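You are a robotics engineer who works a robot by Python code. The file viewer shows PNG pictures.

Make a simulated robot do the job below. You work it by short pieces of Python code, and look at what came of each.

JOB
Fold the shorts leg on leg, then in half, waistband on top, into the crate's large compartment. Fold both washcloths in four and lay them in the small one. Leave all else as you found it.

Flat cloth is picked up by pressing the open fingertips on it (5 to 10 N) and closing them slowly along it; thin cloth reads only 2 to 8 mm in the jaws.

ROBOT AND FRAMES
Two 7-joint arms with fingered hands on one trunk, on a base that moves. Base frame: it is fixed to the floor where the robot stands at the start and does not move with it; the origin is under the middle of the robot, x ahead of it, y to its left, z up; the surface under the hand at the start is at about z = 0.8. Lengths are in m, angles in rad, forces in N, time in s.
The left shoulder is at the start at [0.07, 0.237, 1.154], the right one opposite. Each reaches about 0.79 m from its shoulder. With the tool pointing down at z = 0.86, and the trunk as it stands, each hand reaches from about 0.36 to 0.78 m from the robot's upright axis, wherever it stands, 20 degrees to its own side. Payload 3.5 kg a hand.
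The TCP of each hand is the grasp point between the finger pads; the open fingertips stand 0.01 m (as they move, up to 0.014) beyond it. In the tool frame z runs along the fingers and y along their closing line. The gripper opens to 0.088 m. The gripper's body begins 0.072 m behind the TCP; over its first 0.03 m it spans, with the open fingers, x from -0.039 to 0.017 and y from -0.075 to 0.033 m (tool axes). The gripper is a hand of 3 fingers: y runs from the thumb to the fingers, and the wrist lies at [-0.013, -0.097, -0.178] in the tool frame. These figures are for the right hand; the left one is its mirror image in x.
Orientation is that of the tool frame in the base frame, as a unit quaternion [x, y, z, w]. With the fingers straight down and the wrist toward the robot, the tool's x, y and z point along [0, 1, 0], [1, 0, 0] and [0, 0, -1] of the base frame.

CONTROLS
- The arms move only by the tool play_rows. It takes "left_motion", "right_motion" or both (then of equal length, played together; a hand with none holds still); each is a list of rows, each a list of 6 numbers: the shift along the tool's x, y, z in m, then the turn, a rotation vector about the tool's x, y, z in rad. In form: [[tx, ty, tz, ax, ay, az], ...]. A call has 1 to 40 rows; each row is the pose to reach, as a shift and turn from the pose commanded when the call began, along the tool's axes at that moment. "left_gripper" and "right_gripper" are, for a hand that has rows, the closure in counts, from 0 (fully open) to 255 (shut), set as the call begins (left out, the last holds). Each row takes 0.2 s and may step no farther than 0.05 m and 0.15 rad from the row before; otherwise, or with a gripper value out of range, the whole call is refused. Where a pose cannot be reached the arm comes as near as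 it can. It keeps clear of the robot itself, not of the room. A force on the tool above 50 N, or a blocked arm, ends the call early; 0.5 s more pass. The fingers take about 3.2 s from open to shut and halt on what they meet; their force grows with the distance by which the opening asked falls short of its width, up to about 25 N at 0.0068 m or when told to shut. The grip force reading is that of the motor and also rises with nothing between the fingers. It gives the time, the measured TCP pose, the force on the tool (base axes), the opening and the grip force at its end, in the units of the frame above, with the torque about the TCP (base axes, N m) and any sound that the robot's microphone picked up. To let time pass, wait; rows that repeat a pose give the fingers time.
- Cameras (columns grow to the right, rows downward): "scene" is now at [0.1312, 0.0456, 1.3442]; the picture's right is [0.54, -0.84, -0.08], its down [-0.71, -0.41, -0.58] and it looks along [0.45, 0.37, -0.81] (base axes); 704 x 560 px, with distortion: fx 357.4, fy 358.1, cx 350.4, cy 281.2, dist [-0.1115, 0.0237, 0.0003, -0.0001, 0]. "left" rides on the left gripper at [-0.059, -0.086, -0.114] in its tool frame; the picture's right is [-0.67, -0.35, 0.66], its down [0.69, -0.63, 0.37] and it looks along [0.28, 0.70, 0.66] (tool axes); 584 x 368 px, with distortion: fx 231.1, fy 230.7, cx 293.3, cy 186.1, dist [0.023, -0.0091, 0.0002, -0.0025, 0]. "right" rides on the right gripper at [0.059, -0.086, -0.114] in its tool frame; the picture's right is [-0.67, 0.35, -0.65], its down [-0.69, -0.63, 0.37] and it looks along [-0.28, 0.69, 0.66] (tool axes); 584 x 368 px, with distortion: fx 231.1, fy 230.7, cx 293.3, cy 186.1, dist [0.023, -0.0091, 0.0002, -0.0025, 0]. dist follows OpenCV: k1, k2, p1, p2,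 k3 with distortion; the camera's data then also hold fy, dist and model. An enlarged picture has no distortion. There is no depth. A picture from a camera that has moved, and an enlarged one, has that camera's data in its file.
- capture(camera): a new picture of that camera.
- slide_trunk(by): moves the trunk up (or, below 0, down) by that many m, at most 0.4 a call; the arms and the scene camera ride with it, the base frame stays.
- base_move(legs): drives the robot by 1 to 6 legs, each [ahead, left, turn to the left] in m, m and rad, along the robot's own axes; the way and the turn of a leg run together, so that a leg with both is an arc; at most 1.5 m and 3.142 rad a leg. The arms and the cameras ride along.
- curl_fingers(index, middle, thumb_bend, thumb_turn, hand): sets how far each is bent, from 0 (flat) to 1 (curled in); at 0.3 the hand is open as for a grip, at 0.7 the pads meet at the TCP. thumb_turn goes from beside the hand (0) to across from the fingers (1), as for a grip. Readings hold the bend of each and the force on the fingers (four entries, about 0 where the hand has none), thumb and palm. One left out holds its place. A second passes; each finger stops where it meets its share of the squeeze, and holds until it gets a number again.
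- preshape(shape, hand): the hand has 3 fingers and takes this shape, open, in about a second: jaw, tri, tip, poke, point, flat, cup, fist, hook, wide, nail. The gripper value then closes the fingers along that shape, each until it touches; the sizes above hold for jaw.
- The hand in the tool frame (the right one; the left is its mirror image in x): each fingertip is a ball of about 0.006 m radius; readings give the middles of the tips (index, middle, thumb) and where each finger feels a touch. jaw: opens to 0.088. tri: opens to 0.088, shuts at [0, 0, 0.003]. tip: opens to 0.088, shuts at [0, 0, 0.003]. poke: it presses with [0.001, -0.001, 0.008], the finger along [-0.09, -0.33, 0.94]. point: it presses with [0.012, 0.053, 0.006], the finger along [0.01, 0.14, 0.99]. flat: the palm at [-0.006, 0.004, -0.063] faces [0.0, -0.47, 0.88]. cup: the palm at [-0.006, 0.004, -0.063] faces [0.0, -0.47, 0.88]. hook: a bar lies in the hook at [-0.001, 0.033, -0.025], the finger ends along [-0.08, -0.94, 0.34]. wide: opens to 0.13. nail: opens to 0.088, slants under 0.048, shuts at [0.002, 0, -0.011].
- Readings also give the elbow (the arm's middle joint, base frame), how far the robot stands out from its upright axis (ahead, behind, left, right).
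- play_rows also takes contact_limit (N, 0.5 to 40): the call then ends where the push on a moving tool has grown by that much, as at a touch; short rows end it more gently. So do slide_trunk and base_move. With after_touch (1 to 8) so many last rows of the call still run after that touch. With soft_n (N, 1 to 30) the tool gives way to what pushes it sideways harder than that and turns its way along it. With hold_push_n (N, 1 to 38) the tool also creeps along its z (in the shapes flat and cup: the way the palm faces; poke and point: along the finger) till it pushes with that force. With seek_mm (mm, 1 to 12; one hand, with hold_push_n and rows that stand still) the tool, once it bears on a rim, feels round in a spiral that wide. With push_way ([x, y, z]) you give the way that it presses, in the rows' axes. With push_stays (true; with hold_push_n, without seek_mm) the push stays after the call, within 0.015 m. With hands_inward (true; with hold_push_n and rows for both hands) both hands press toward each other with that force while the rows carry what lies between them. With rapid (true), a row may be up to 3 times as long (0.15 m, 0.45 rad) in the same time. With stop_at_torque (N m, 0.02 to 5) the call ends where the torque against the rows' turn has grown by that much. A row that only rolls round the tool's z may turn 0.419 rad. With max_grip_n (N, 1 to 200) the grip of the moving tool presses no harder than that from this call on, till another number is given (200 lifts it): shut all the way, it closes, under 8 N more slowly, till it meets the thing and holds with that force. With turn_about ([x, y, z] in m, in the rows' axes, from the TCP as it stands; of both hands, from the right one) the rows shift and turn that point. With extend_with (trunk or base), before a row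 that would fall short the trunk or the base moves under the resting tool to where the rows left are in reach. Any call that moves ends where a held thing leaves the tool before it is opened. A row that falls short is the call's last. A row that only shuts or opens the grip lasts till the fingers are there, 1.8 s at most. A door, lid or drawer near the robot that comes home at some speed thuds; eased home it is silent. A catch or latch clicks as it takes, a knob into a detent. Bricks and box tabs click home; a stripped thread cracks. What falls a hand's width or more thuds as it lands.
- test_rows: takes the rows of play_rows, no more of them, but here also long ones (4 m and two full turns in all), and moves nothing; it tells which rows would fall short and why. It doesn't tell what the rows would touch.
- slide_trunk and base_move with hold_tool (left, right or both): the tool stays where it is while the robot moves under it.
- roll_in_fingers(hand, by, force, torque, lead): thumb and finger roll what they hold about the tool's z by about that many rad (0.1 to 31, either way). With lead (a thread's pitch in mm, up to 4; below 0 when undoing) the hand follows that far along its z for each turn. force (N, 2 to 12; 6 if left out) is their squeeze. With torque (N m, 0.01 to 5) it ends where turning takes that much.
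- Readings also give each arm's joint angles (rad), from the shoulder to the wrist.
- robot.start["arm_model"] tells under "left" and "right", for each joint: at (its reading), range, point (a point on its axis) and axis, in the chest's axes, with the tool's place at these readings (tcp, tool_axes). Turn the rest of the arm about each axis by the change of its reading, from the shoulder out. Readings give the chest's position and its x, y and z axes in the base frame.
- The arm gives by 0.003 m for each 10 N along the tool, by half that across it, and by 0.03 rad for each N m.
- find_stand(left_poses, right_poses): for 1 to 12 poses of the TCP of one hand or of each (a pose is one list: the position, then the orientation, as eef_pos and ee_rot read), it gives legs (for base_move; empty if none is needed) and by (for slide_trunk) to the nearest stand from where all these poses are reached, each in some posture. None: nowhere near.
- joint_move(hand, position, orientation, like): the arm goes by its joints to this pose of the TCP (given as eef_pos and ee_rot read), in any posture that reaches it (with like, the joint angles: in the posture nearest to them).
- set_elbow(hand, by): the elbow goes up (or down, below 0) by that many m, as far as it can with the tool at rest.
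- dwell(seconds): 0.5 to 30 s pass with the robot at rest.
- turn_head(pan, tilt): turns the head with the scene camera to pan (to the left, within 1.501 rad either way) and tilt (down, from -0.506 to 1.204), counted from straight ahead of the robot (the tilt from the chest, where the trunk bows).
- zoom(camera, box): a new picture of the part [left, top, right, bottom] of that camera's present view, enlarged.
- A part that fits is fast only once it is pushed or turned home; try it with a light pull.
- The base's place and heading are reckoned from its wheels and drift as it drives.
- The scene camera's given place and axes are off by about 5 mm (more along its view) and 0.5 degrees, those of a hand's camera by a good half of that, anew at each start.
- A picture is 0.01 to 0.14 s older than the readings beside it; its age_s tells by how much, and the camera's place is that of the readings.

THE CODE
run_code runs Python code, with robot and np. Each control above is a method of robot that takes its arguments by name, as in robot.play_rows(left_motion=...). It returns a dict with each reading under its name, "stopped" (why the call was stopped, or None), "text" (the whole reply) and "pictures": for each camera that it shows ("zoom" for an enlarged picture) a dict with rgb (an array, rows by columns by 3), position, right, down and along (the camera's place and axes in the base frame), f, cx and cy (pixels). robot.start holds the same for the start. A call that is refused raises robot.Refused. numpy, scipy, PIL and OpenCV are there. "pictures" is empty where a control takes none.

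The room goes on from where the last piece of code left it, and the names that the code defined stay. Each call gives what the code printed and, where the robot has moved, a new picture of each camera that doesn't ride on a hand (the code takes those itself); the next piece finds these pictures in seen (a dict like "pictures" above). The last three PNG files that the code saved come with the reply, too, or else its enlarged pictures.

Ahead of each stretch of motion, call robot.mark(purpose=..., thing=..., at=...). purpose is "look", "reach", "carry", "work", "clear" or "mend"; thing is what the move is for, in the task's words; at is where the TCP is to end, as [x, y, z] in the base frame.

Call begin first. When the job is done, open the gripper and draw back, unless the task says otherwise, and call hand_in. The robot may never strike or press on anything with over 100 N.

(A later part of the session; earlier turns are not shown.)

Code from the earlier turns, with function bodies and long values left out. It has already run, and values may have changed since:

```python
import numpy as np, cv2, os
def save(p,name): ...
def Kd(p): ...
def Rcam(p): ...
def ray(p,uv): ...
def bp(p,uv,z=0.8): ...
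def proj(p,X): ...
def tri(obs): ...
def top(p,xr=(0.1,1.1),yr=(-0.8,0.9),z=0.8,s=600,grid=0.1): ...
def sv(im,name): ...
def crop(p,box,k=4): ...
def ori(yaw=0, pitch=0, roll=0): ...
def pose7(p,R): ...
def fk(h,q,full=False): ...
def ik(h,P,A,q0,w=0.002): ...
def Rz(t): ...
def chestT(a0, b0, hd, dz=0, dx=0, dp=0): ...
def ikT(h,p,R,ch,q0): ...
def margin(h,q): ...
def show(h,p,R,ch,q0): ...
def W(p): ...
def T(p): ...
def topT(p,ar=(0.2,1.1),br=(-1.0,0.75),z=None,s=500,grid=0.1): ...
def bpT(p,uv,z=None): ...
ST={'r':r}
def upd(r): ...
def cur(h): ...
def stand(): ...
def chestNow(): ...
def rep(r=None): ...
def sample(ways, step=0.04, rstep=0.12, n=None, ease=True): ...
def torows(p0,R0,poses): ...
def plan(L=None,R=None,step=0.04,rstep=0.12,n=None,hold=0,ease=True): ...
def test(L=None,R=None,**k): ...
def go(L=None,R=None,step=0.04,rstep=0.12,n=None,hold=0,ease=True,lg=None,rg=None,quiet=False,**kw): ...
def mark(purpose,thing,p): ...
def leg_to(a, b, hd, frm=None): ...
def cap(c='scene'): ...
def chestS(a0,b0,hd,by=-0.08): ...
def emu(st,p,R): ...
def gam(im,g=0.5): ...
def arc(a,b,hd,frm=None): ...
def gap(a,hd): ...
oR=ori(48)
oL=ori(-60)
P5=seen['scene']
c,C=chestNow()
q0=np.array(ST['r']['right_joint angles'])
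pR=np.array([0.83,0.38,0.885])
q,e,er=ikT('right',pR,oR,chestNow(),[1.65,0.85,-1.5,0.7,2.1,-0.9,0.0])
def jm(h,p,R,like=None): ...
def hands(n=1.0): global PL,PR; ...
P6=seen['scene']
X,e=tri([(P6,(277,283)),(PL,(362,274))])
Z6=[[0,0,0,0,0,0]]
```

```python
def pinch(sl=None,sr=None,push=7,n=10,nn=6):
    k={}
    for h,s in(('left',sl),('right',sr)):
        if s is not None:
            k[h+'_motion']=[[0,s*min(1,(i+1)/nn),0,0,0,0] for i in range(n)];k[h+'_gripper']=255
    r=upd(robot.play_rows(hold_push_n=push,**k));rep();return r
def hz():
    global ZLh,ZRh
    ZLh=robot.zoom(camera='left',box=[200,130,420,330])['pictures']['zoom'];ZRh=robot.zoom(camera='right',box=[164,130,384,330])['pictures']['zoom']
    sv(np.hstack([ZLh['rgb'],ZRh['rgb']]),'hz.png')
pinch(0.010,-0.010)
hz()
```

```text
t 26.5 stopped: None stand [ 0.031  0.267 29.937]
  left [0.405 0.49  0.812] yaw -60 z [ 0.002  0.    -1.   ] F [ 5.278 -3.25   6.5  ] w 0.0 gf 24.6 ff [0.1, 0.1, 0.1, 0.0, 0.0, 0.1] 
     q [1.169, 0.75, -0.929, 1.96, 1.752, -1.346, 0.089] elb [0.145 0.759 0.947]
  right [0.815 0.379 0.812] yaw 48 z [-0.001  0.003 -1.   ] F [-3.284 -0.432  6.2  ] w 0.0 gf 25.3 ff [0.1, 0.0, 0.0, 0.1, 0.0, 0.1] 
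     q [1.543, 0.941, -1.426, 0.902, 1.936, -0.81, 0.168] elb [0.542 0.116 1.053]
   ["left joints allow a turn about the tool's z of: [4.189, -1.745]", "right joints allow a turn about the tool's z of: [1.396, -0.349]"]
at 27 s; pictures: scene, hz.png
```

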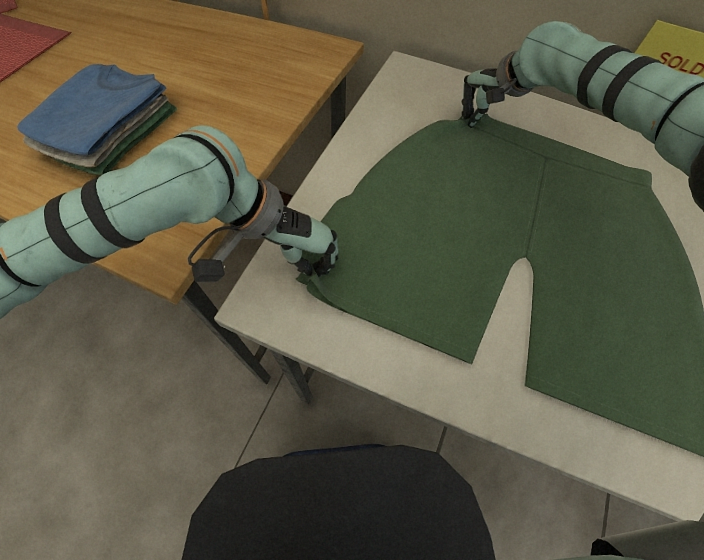

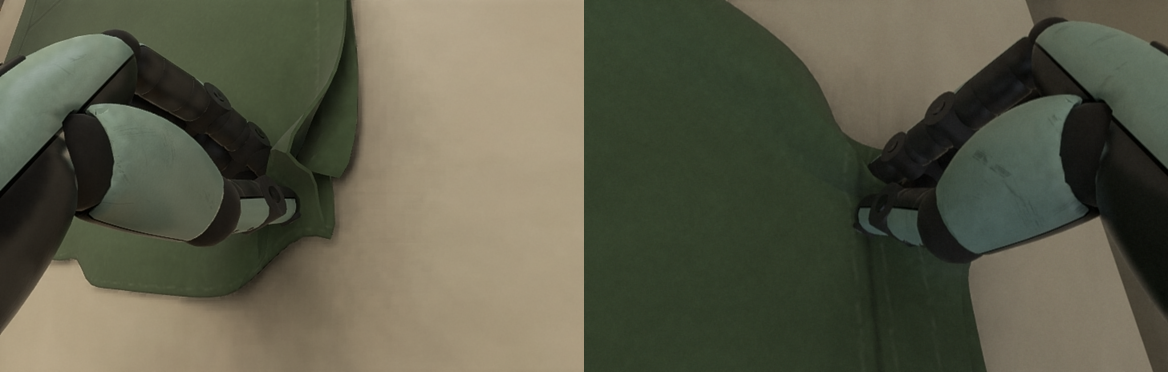

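```python
mark('work','shorts',(0.40,-0.09,0.815))
go(L=[((0.407,0.485,0.865),ori(-63))],R=[((0.813,0.372,0.855),oR)],step=0.012)
hz();hands()
```

```text
t 28.8 stopped: None stand [ 0.031  0.267 29.937]
  left [0.408 0.485 0.862] yaw -62 z [-0.     0.002 -1.   ] F [ 0.528 -3.859 -1.   ] w 0.0 gf 24.9 ff [0.0, 0.1, 0.1, 0.0, 0.1, 0.0] 
     q [1.293, 0.773, -0.908, 1.976, 1.895, -1.405, 0.134] elb [0.162 0.764 0.982]
  right [0.813 0.371 0.851] yaw 48 z [-0.003 -0.001 -1.   ] F [-0.06   0.668 -1.5  ] w 0.0 gf 24.6 ff [0.0, 0.1, 0.0, 0.0, 0.1, 0.1] 
     q [1.593, 1.019, -1.41, 0.993, 1.946, -0.887, 0.222] elb [0.542 0.099 1.075]
   ["left joints allow a turn about the tool's z of: [1.396, -1.92]", "right joints allow a turn about the tool's z of: [1.571, -0.524]"]
at 30 s; pictures: scene, hz.png, hands.png
```

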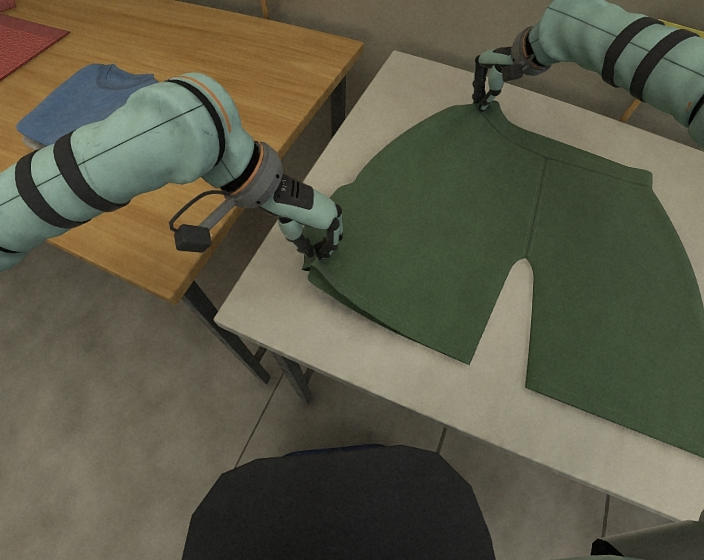

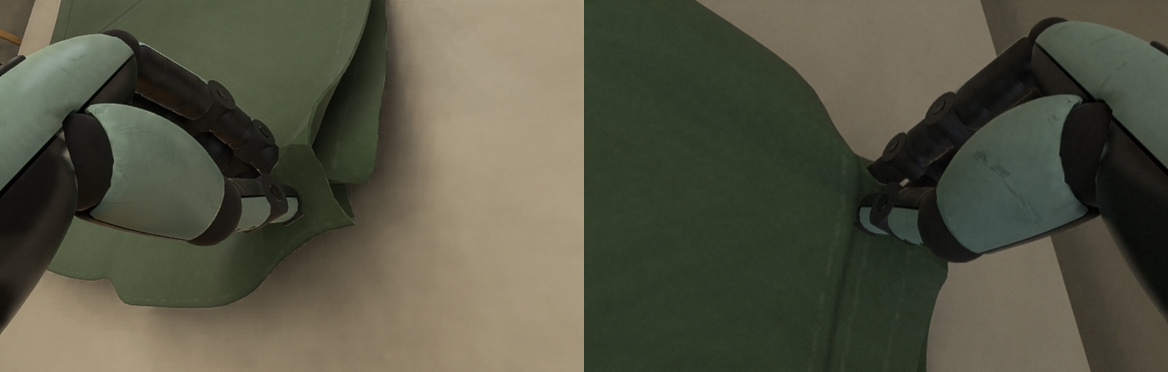

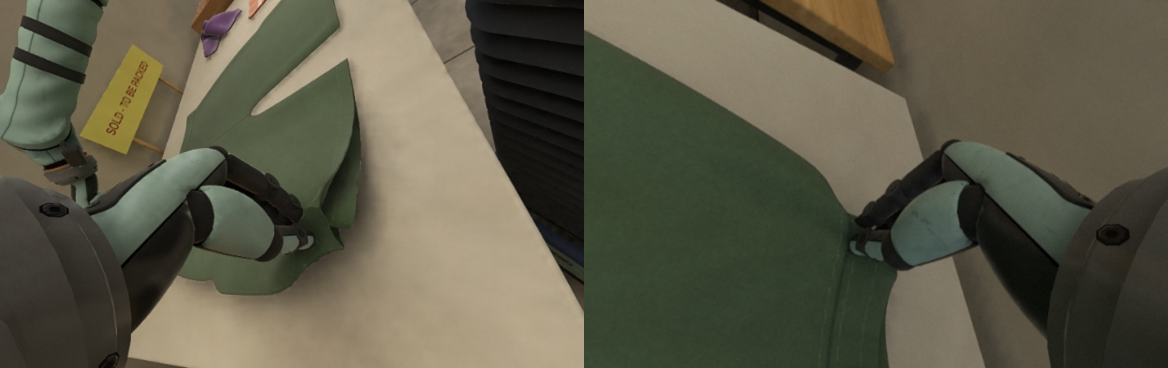

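```python
S2=(0.045,-0.172,46)
def ride(p,s0,s1):
    return Rz(np.radians(s1[2]-s0[2]))@(np.array(p)-[s0[0],s0[1],0])+[s1[0],s1[1],0]
s0=stand()
aL=np.array([0.436,0.378,0.995]);aR=np.array([0.818,0.322,0.912])
print(ride(aL,s0,S2),ride(aR,s0,S2),np.linalg.norm(aL-aR),gap(S2[0],S2[2]))
Lw=[((0.418,0.445,0.935),ori(-75)),(aL,ori(-90))];Rw=[((0.815,0.352,0.888),ori(50)),(aR,ori(54))]
test(L=Lw,R=Rw,step=0.025)
for Lf,Rf in [(((0.412,-0.05,0.825),ori(-95,-25)),((0.807,0.062,0.825),ori(75,20)))]:
    a={'left_motion':torows(*cur('left'),[emu(S2,*Lf)]),'right_motion':torows(*cur('right'),[emu(S2,*Rf)])}
    print(robot.test_rows(**a)['text'])
    ch=chestS(*S2);show('left',*Lf,ch,ST['r']['left_joint angles']);show('right',*Rf,ch,ST['r']['right_joint angles'])
go(L=Lw,R=Rw,step=0.025)
hands()
```

```text
[0.404 0.046 0.995] [0.786 0.098 0.912] 0.39490378575040275 0.03313281317282965
rows 9 every row is in reach
left fingertips at the last pose, as now bent (base frame): [[0.265, 0.502, 0.992], [0.276, 0.509, 0.99], [0.264, 0.516, 0.992]]
right fingertips at the last pose, as now bent (base frame): [[0.639, 0.6, 0.909], [0.655, 0.598, 0.909], [0.641, 0.588, 0.909]]
every row is in reach
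left fingertips at the last pose, as now bent (base frame): [[0.279, 0.41, 0.819], [0.292, 0.413, 0.818], [0.283, 0.422, 0.825]]
right fingertips at the last pose, as now bent (base frame): [[0.663, 0.567, 0.822], [0.68, 0.566, 0.823], [0.667, 0.556, 0.819]]
left [ 0.412 -0.05   0.825] err 0.000 0.00 m 0.38 q [ 1.68 -0.02 -1.21  1.39  2.03 -1.81 -0.18] elb [0.23 0.17 1.01] wr [ 0.43 -0.04  1.03]
right [0.807 0.062 0.825] err 0.000 0.00 m 0.63 q [ 1.07  1.17 -0.84  1.08  2.24 -0.67 -0.63] elb [ 0.58 -0.29  1.  ] wr [ 0.78 -0.09  0.96]
t 32.1 stopped: None stand [ 0.031  0.267 29.937]
  left [0.435 0.378 0.995] yaw -90 z [-0.003 -0.006 -1.   ] F [ 1.234 -1.236 -0.4  ] w 0.0 gf 24.6 ff [0.0, 0.0, 0.0, 0.0, 0.0, 0.0] 
     q [1.735, 0.456, -0.904, 1.597, 2.405, -1.67, -0.079] elb [0.266 0.676 1.074]
  right [0.818 0.322 0.912] yaw 54 z [ 0.002 -0.001 -1.   ] F [-0.947  0.049 -1.2  ] w 0.0 gf 24.6 ff [0.0, 0.1, 0.0, 0.0, 0.0, 0.0] 
     q [1.611, 1.161, -1.297, 1.031, 2.11, -1.068, 0.047] elb [0.536 0.062 1.097]
   ["left joints allow a turn about the tool's z of: [0.524, -2.793]", "right joints allow a turn about the tool's z of: [1.92, -0.524]"]
at 32 s; pictures: scene, hands.png
```

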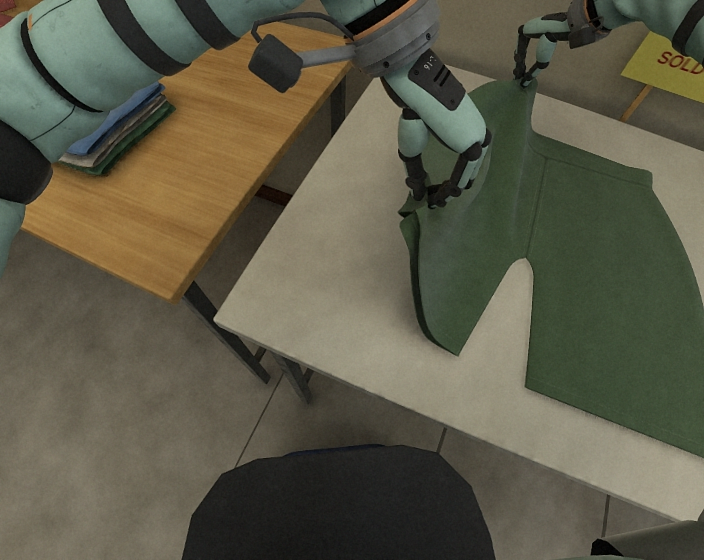

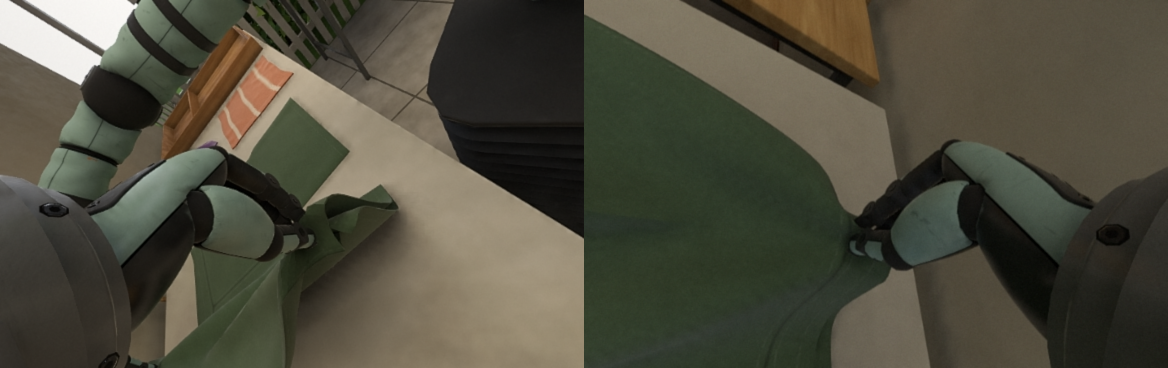

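```python
r=upd(robot.base_move(legs=[arc(*S2)]));rep()
hands()
P7=cap()
sv(topT(P7,(0.2,1.05),(-0.5,0.6),z=0.80,s=800,grid=0.05),'top.png')
```

```text
t 35.4 stopped: None stand [ 0.049 -0.172 46.037]
  left [0.403 0.05  0.995] yaw -74 z [-0.002 -0.002 -1.   ] F [ 2.651 -2.006 -0.9  ] w 0.0 gf 25.0 ff [0.0, 0.1, 0.0, 0.0, 0.0, 0.0] 
     q [1.737, 0.456, -0.906, 1.595, 2.405, -1.672, -0.079] elb [0.157 0.289 1.075]
  right [0.786 0.102 0.912] yaw 70 z [ 0.002 -0.001 -1.   ] F [ 0.036  0.093 -0.1  ] w 0.0 gf 24.8 ff [0.1, 0.0, 0.0, 0.0, 0.0, 0.0] 
     q [1.611, 1.159, -1.297, 1.03, 2.11, -1.07, 0.045] elb [ 0.588 -0.226  1.097]
at 36 s; pictures: scene, hands.png, top.png
```

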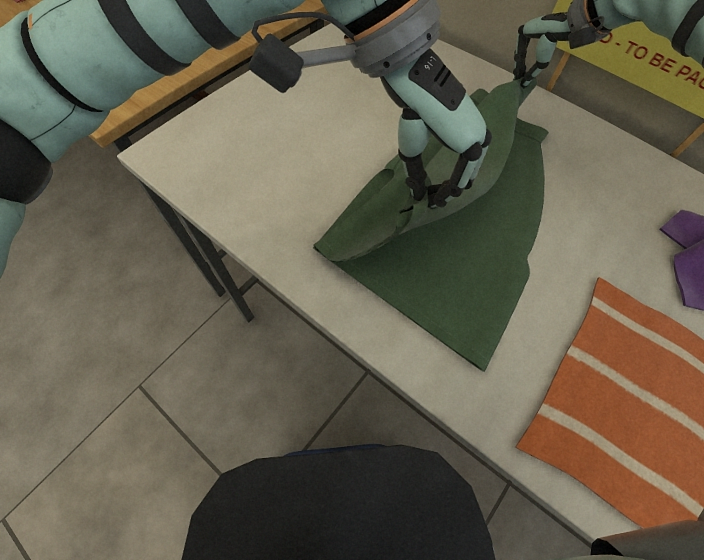

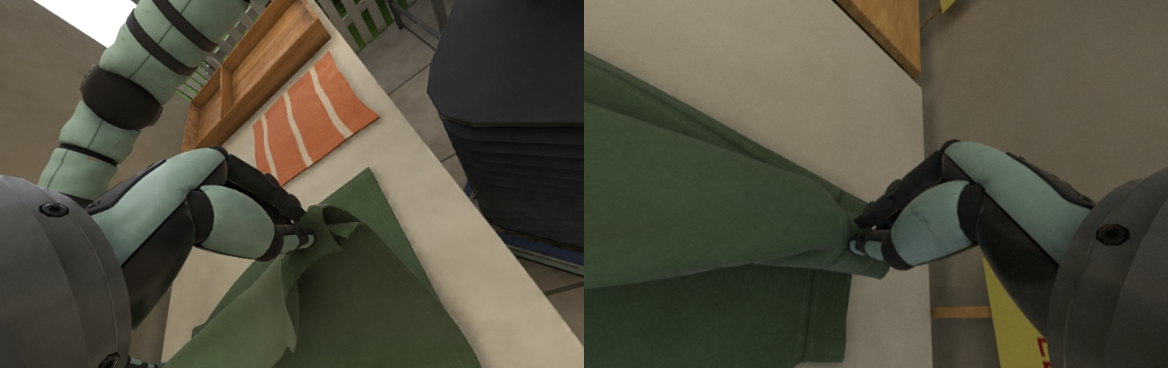

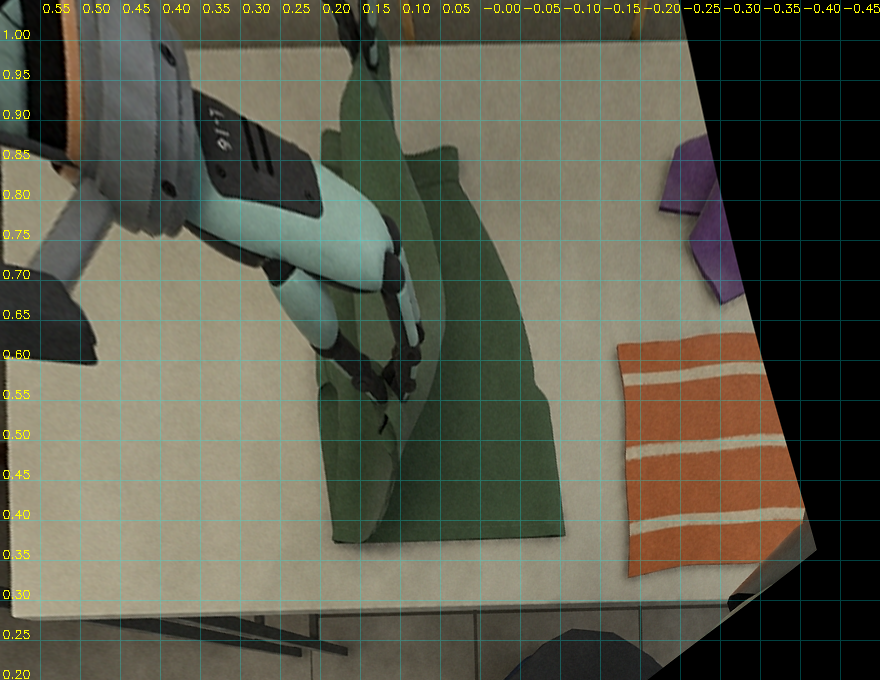

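```python
print(bpT(PL,[(370,167)],0.803),bpT(PR,[(260,361)],0.81))
Lw=[((0.41,-0.005,0.935),ori(-84,-8)),((0.416,-0.045,0.865),ori(-93,-18)),((0.416,-0.056,0.824),ori(-97,-25))]
Rw=[((0.795,0.082,0.885),ori(72,7)),((0.804,0.068,0.85),ori(74,15)),((0.808,0.063,0.824),ori(76,22))]
test(L=Lw,R=Rw,step=0.022)
go(L=Lw,R=Rw,step=0.022,hold=1)
hands();hz()
P8=cap()
sv(topT(P8,(0.2,1.05),(-0.4,0.4),z=0.805,s=900,grid=0.05),'top.png')
```

```text
[[ 0.387 -0.102  0.803]] [[0.853 0.026 0.81 ]]
rows 11 every row is in reach
left fingertips at the last pose, as now bent (base frame): [[0.404, 0.093, 0.818], [0.416, 0.099, 0.819], [0.405, 0.105, 0.824]]
right fingertips at the last pose, as now bent (base frame): [[0.724, 0.354, 0.821], [0.74, 0.358, 0.822], [0.73, 0.344, 0.817]]
t 38.3 stopped: None stand [ 0.049 -0.172 46.037]
  left [ 0.415 -0.057  0.825] yaw -97 z [ 0.052  0.418 -0.907] F [ 0.995 -1.571  1.5  ] w 0.0 gf 24.6 ff [0.0, 0.0, 0.1, 0.1, 0.0, 0.0] 
     q [1.758, -0.028, -1.278, 1.374, 2.072, -1.702, -0.246] elb [0.232 0.167 1.033]
  right [0.807 0.062 0.824] yaw 76 z [ 0.09   0.363 -0.927] F [-1.778 -0.7    0.7  ] w 0.0 gf 24.9 ff [0.0, 0.0, 0.0, 0.1, 0.0, 0.1] 
     q [1.058, 1.196, -0.86, 1.093, 2.346, -0.639, -0.74] elb [ 0.581 -0.296  1.006]
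   ["left joints allow a turn about the tool's z of: [0.175, -1.571]", "right joints allow a turn about the tool's z of: [0.175, -0.524]"]
at 38 s; pictures: scene, hands.png, hz.png, top.png
```

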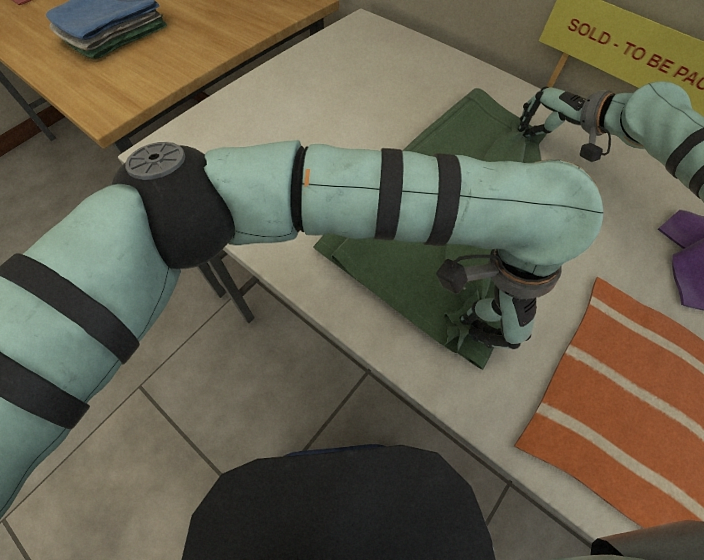

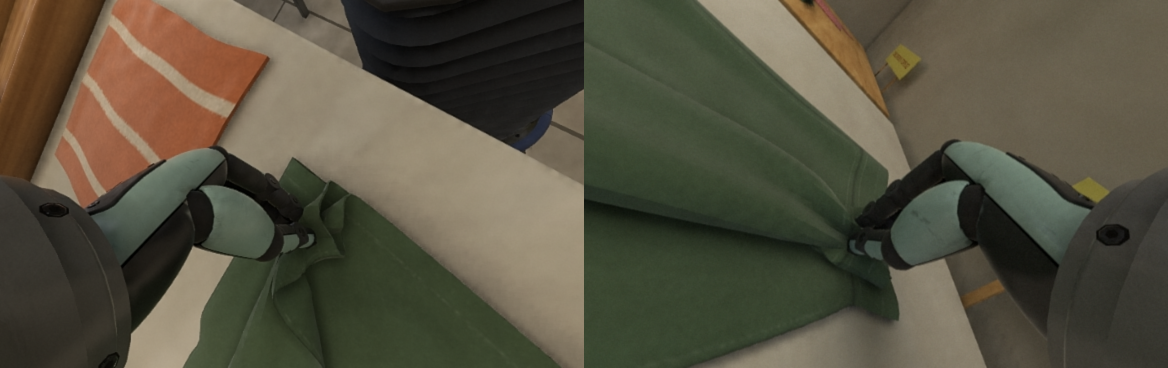

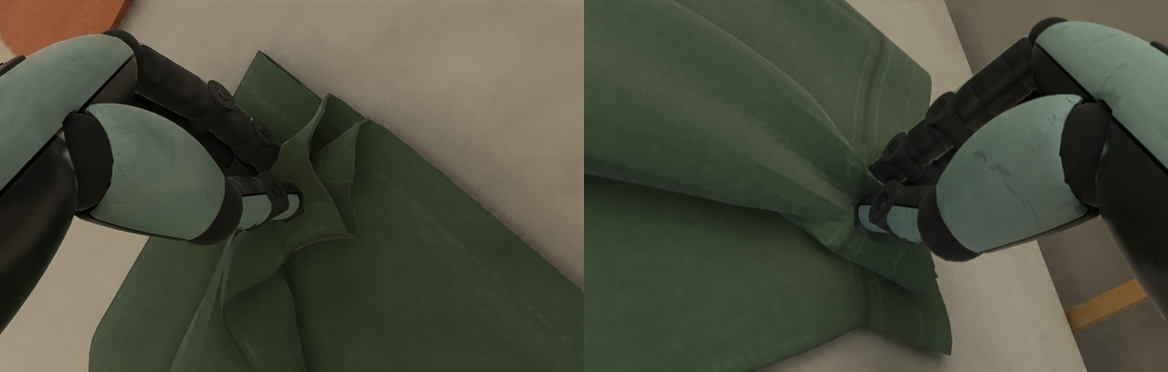

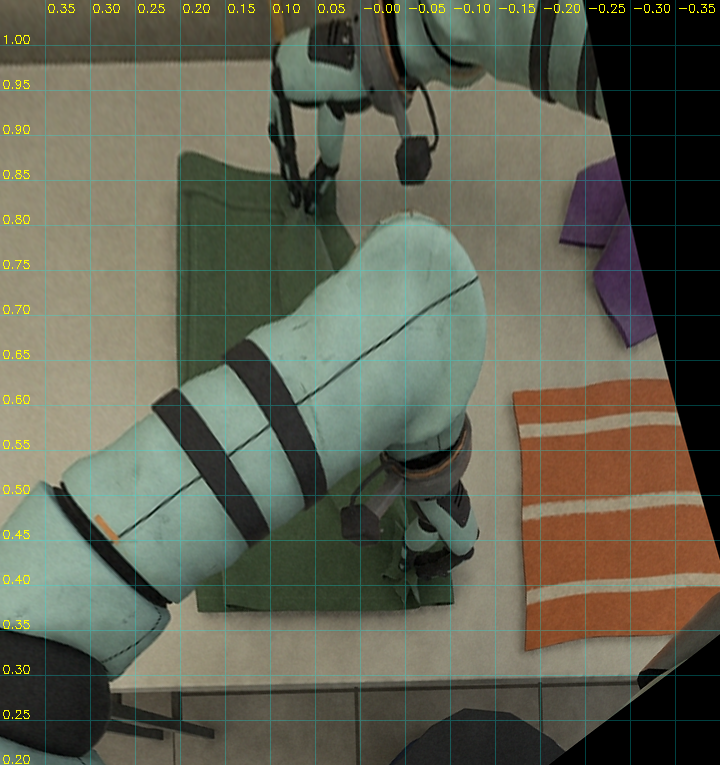

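```python
mark('clear','shorts',(0.41,-0.09,0.83))
go(L=[((0.412,-0.085,0.826),ori(-97,-25))],R=[((0.815,0.036,0.826),ori(76,22))],n=8,hold=1,lg=140,rg=140,ease=False)
hands();hz()
```

```text
t 40.6 stopped: None stand [ 0.049 -0.172 46.037]
  left [ 0.413 -0.085  0.825] yaw -97 z [ 0.053  0.42  -0.906] F [ 1.76  -2.086  0.4  ] w 0.04 gf 0.0 ff [0.1, 0.1, 0.0, 0.1, 0.0, 0.1] 
     q [1.904, -0.068, -1.395, 1.342, 2.152, -1.529, -0.291] elb [0.243 0.145 1.066]
  right [0.815 0.037 0.825] yaw 76 z [ 0.09   0.363 -0.927] F [-1.097  0.215 -1.   ] w 0.04 gf 0.1 ff [0.1, 0.1, 0.1, 0.1, 0.0, 0.0] 
     q [1.004, 1.236, -0.806, 1.101, 2.402, -0.679, -0.785] elb [ 0.579 -0.313  1.006]
   ["left joints allow a turn about the tool's z of: [0.0, -0.873]", "right joints allow a turn about the tool's z of: [0.349, -0.524]"]
at 41 s; pictures: scene, hands.png, hz.png
```

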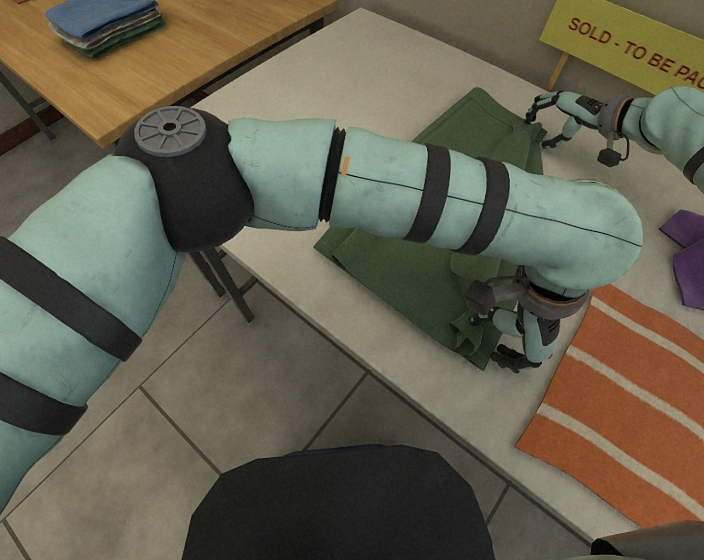

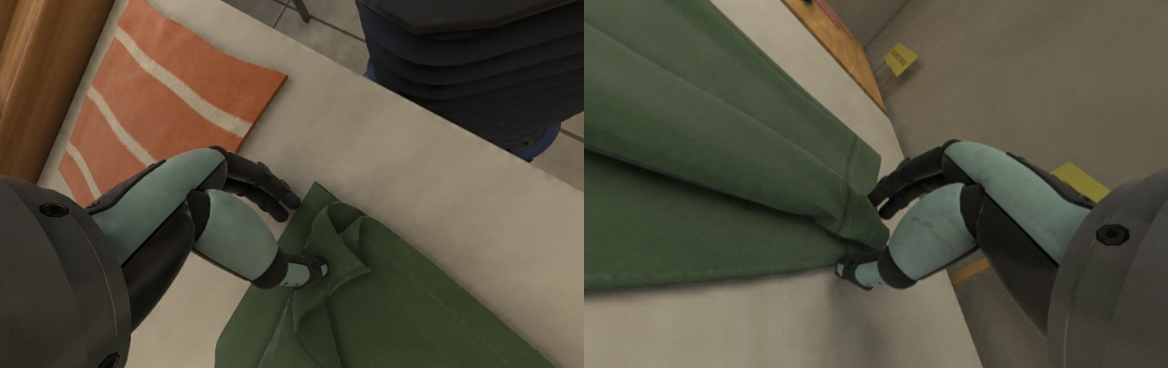

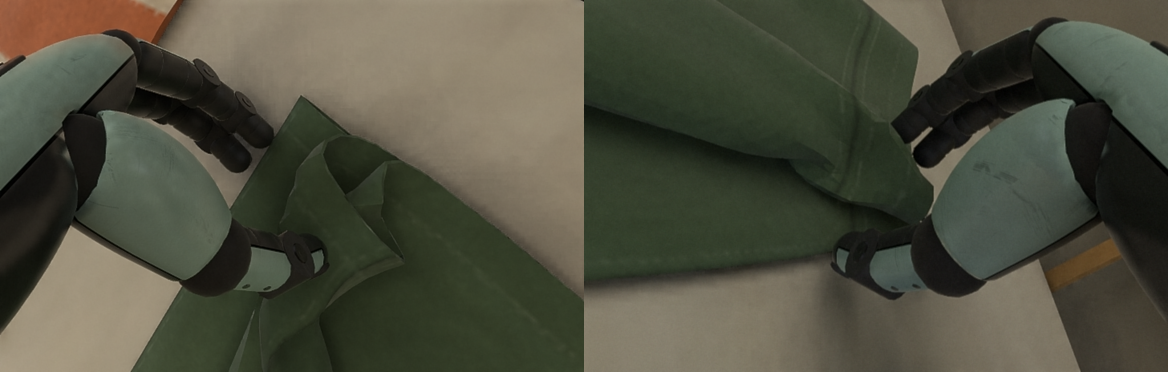

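```python
mark('work','shorts',(0.40,-0.15,0.822))
go(L=[((0.408,-0.11,0.822),ori(-92,-10)),((0.402,-0.15,0.821),ori(-88,-6))],R=[((0.822,0.012,0.826),ori(72,10)),((0.828,-0.02,0.826),ori(68,8))],step=0.012)
hands();hz()
```

```text
t 42.8 stopped: None stand [ 0.049 -0.172 46.037]
  left [ 0.402 -0.15   0.822] yaw -88 z [-0.006  0.106 -0.994] F [ 0.416 -1.13   0.5  ] w 0.04 gf 0.1 ff [0.0, 0.0, 0.0, 0.0, 0.0, 0.1] 
     q [1.888, -0.042, -1.45, 1.419, 2.164, -1.093, -0.333] elb [0.24  0.154 1.063]
  right [ 0.828 -0.02   0.826] yaw 68 z [ 0.048  0.131 -0.99 ] F [-0.421 -0.801 -0.4  ] w 0.04 gf 0.1 ff [0.0, 0.0, 0.1, 0.1, 0.0, 0.0] 
     q [1.168, 1.386, -1.096, 1.155, 2.26, -0.737, -0.405] elb [ 0.582 -0.326  1.054]
   ["left joints allow a turn about the tool's z of: [0.175, -0.349]", "right joints allow a turn about the tool's z of: [0.175, -0.524]"]
at 43 s; pictures: scene, hands.png, hz.png
```

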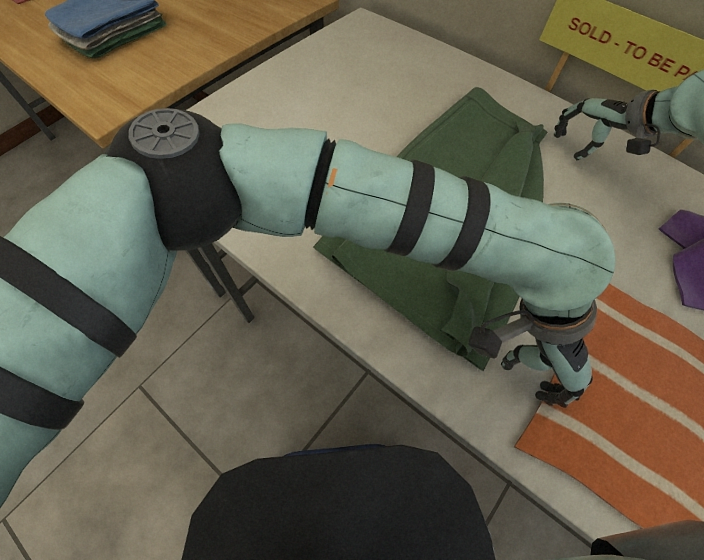

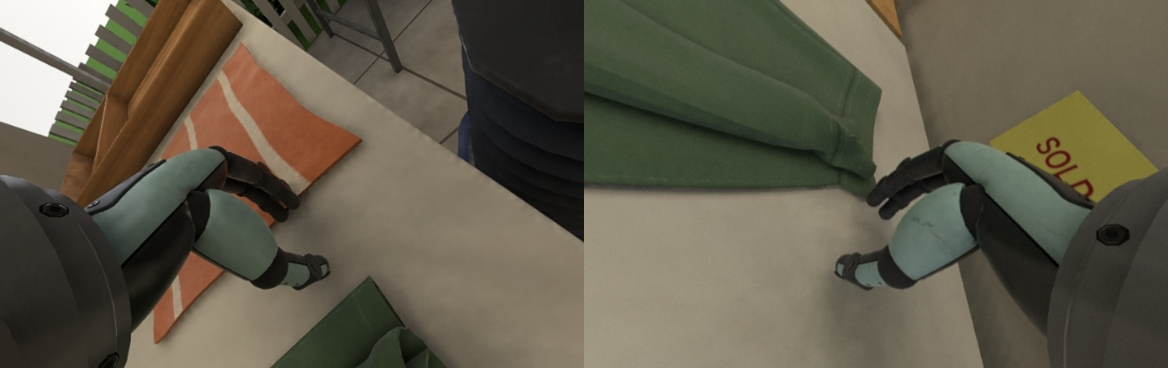

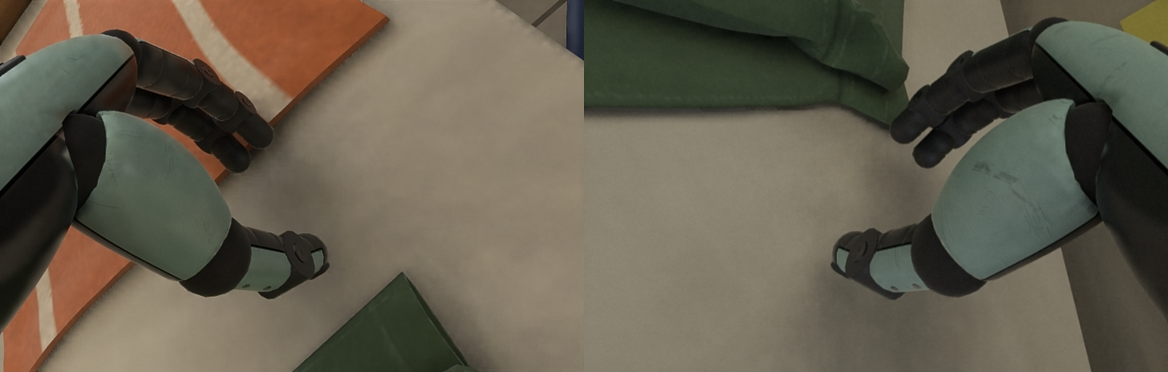

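```python
mark('clear','shorts',(0.42,0.28,0.93))
Lw=[((0.40,-0.12,0.90),ori(-80,-3)),((0.40,0.08,0.95),ori(-60)),((0.40,0.30,0.95),ori(-40))]
Rw=[((0.815,-0.03,0.87),ori(64,4)),((0.77,-0.08,0.92),ori(55)),((0.72,-0.12,0.93),ori(45))]
go(L=Lw,R=Rw,step=0.045)
P9=cap()
sv(topT(P9,(0.3,0.95),(-0.25,0.35),z=0.808,s=1300,grid=0.05),'top.png')
z=robot.zoom(camera='scene',box=[300,70,600,390]); save(z['pictures']['zoom'],'z1.png')
hands()
```

```text
t 46.1 stopped: None stand [ 0.049 -0.172 46.037]
  left [0.398 0.301 0.95 ] yaw -40 z [-0.    -0.006 -1.   ] F [ 0.371 -2.616 -2.6  ] w 0.04 gf 0.2 ff [0.0, 0.0, 0.0, 0.1, 0.1, 0.0] 
     q [1.754, 0.929, -1.257, 1.389, 2.473, -1.325, -0.372] elb [0.042 0.354 1.112]
  right [ 0.719 -0.121  0.931] yaw 45 z [ 0.004 -0.005 -1.   ] F [ 0.024 -0.761 -0.8  ] w 0.04 gf 0.0 ff [0.1, 0.0, 0.0, 0.0, 0.0, 0.0] 
     q [1.332, 1.977, -1.215, 1.962, 1.778, -0.876, 0.723] elb [ 0.508 -0.441  1.166]
   ["left joints allow a turn about the tool's z of: [0.873, -2.967]", "right joints allow a turn about the tool's z of: [1.571, -1.571]"]
at 46 s; pictures: scene, top.png, z1.png, hands.png
```

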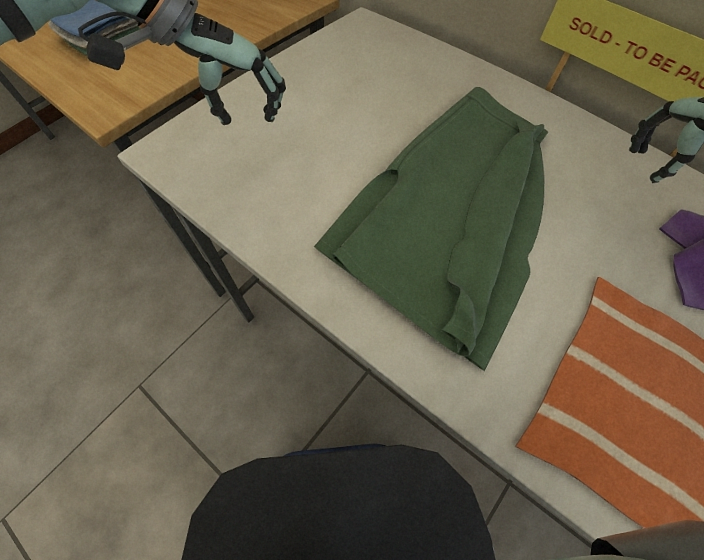

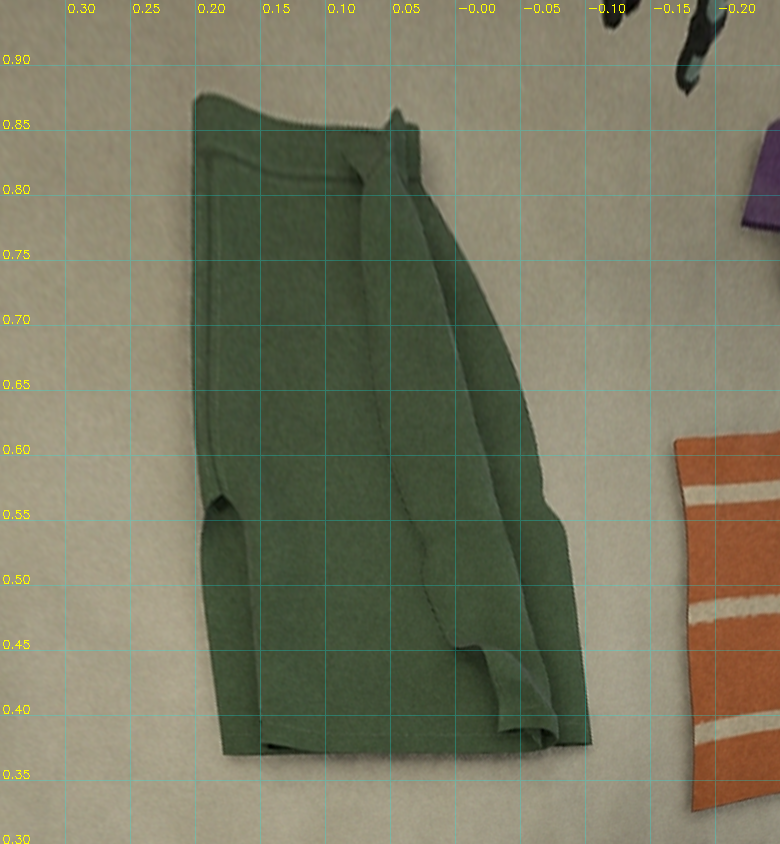

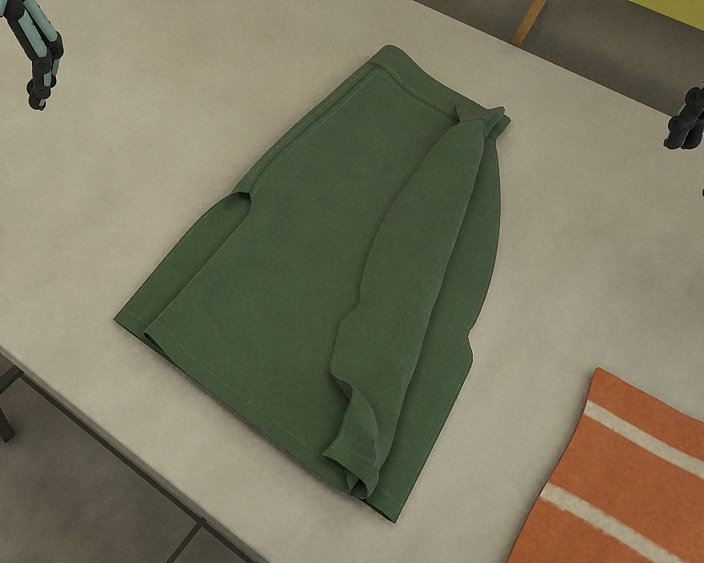

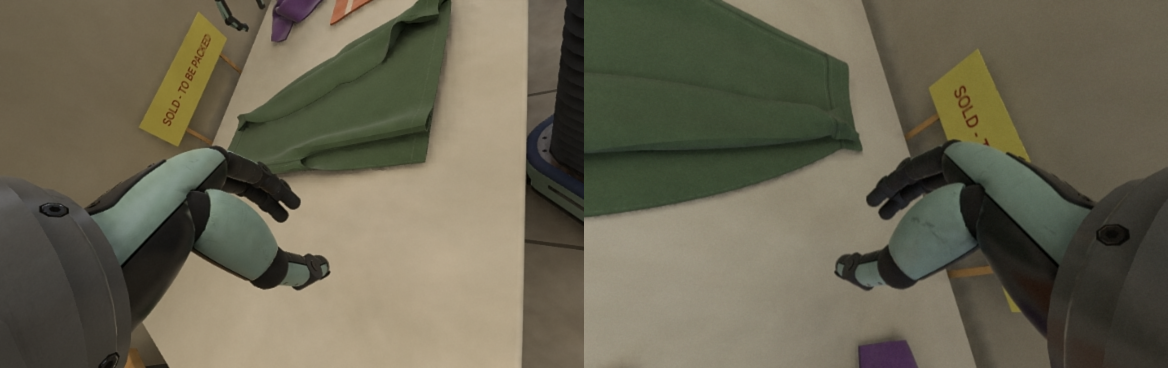

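```python
ZL1=robot.zoom(camera='left',box=[330,0,470,180])['pictures']['zoom'];save(ZL1,'z1.png')
ZS1=robot.zoom(camera='scene',box=[400,240,540,380])['pictures']['zoom'];save(ZS1,'z2.png')
ZS2=robot.zoom(camera='scene',box=[300,150,430,290])['pictures']['zoom'];save(ZS2,'z3.png')
```

```text
at 46 s; pictures: z1.png, z2.png, z3.png
```

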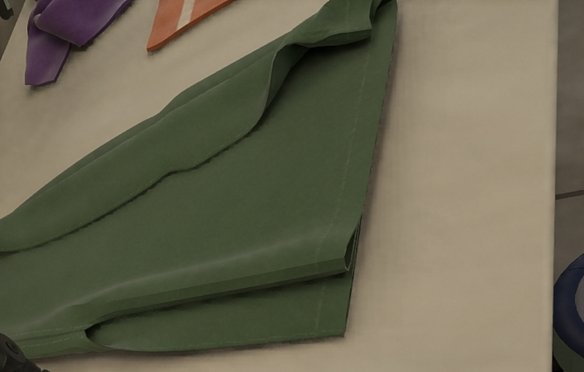

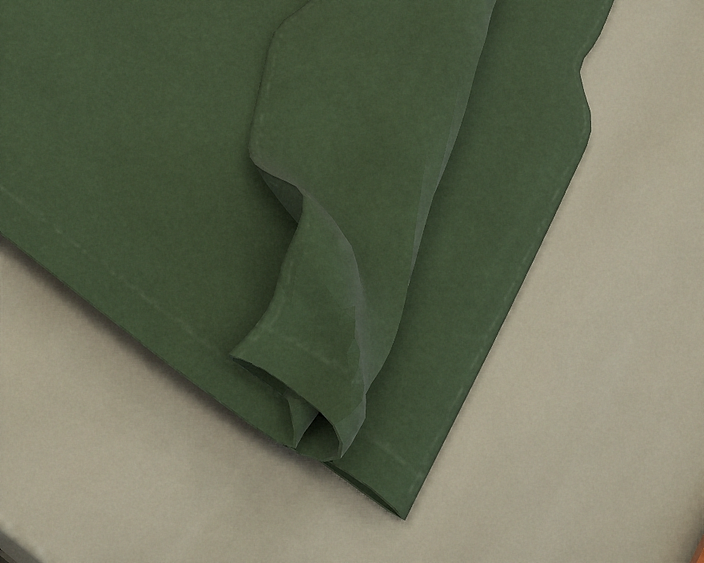

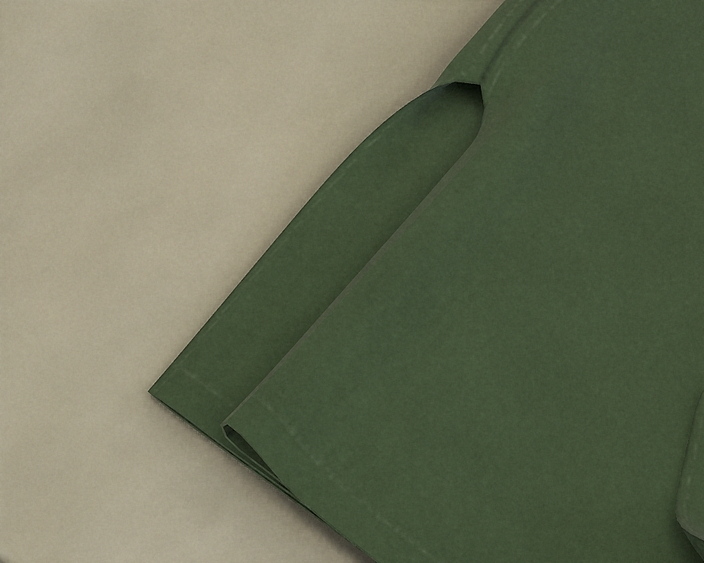

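```python
ZR1=robot.zoom(camera='right',box=[210,80,306,176])['pictures']['zoom'];save(ZR1,'z1.png')
ZS3=robot.zoom(camera='scene',box=[470,85,570,170])['pictures']['zoom'];save(ZS3,'z2.png')
ZL2=robot.zoom(camera='left',box=[215,85,310,175])['pictures']['zoom'];save(ZL2,'z3.png')
for a,b in [((ZS1,(252,160)),(ZL1,(262,120))),((ZS1,(230,355)),(ZL1,(372,35))),((ZS2,(148,391)),(ZL1,(345,336))),((ZS1,(302,192)),(ZL1,(278,50))),((ZS1,(274,33)),(ZL1,(170,172)))]:
    X,e=tri([a,b]);print(T(X),e)
```

```text
[0.459 0.002 0.804] [8.582625853708626, 4.269600549281688]
[ 0.39  -0.034  0.809] [10.122110308509951, 5.778319567485597]
[0.377 0.182 0.8  ] [9.057122679285122, 6.968424397679599]
[ 0.439 -0.02   0.837] [8.403510843706982, 4.201485593431003]
[0.522 0.029 0.803] [33.32972187595019, 15.170589835236388]
at 46 s; pictures: z1.png, z2.png, z3.png
```

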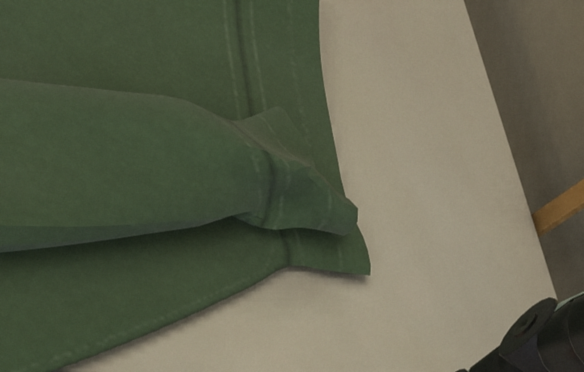

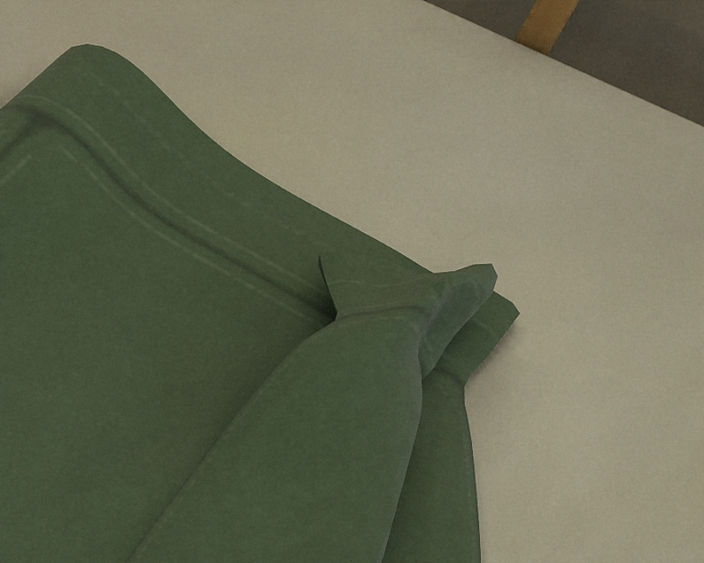

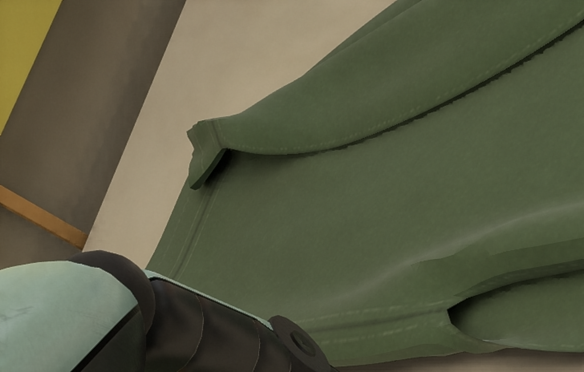

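```python
for o in [[(ZS3,(320,256)),(ZL2,(195,188)),(ZR1,(281,107))],[(ZS3,(430,290)),(ZL2,(207,121)),(ZR1,(268,155))],[(ZS3,(492,265)),(ZL2,(188,131)),(ZR1,(357,208))],[(ZS3,(519,313)),(ZR1,(370,274))]]:
    X,e=tri(o);print(T(X),np.round(e))
gL=np.array([0.431,-0.039,0.827]);oL=ori(-100,33)
pre=gL-0.045*oL[:,2]
show('left',gL,oL,chestNow(),ST['r']['left_joint angles'])
Lw=[((0.42,0.12,0.92),ori(-80,20)),(pre,oL)]
Rw=[((0.77,-0.06,0.915),ori(58,0)),((0.815,0.0,0.89),ori(70,0))]
test(L=Lw,R=Rw)
mark('mend','shorts',gL)
go(L=Lw,R=Rw,lg=160,rg=140)
hands();hz()
```

```text
[0.815 0.085 0.819] [7. 2. 3.]
[0.797 0.05  0.835] [17.  6. 15.]
[0.84  0.043 0.824] [9. 4. 6.]
[0.856 0.027 0.804] [2. 1.]
left [ 0.431 -0.039  0.827] err 0.000 0.00 m 0.04 q [ 1.44  0.05 -1.1   0.95  2.82 -1.71 -1.05] elb [0.2  0.2  0.95] wr [0.47 0.13 0.92]
rows 12 every row is in reach
left fingertips at the last pose, as now bent (base frame): [[0.411, 0.121, 0.874], [0.425, 0.124, 0.874], [0.407, 0.166, 0.846]]
right fingertips at the last pose, as now bent (base frame): [[0.753, 0.324, 0.887], [0.767, 0.324, 0.886], [0.759, 0.271, 0.887]]
t 48.9 stopped: None stand [ 0.049 -0.172 46.037]
  left [ 0.436 -0.015  0.863] yaw -100 z [-0.092 -0.532 -0.841] F [ 2.983 -1.706 -1.4  ] w 0.0319 gf 0.1 ff [0.1, 0.0, 0.0, 0.0, 0.1, 0.0] 
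     q [1.4, 0.04, -0.838, 0.984, 2.702, -1.899, -0.824] elb [0.19  0.198 0.946]
  right [ 0.815 -0.     0.89 ] yaw 70 z [-0.007  0.005 -1.   ] F [-0.737 -0.785 -1.8  ] w 0.04 gf 0.0 ff [0.0, 0.0, 0.1, 0.1, 0.0, 0.0] 
     q [1.408, 1.372, -1.175, 1.126, 2.224, -1.058, -0.15] elb [ 0.587 -0.301  1.088]
   ["left joints allow a turn about the tool's z of: [0.349, -3.316]", "right joints allow a turn about the tool's z of: [2.269, -0.524]"]
at 49 s; pictures: scene, hands.png, hz.png
```

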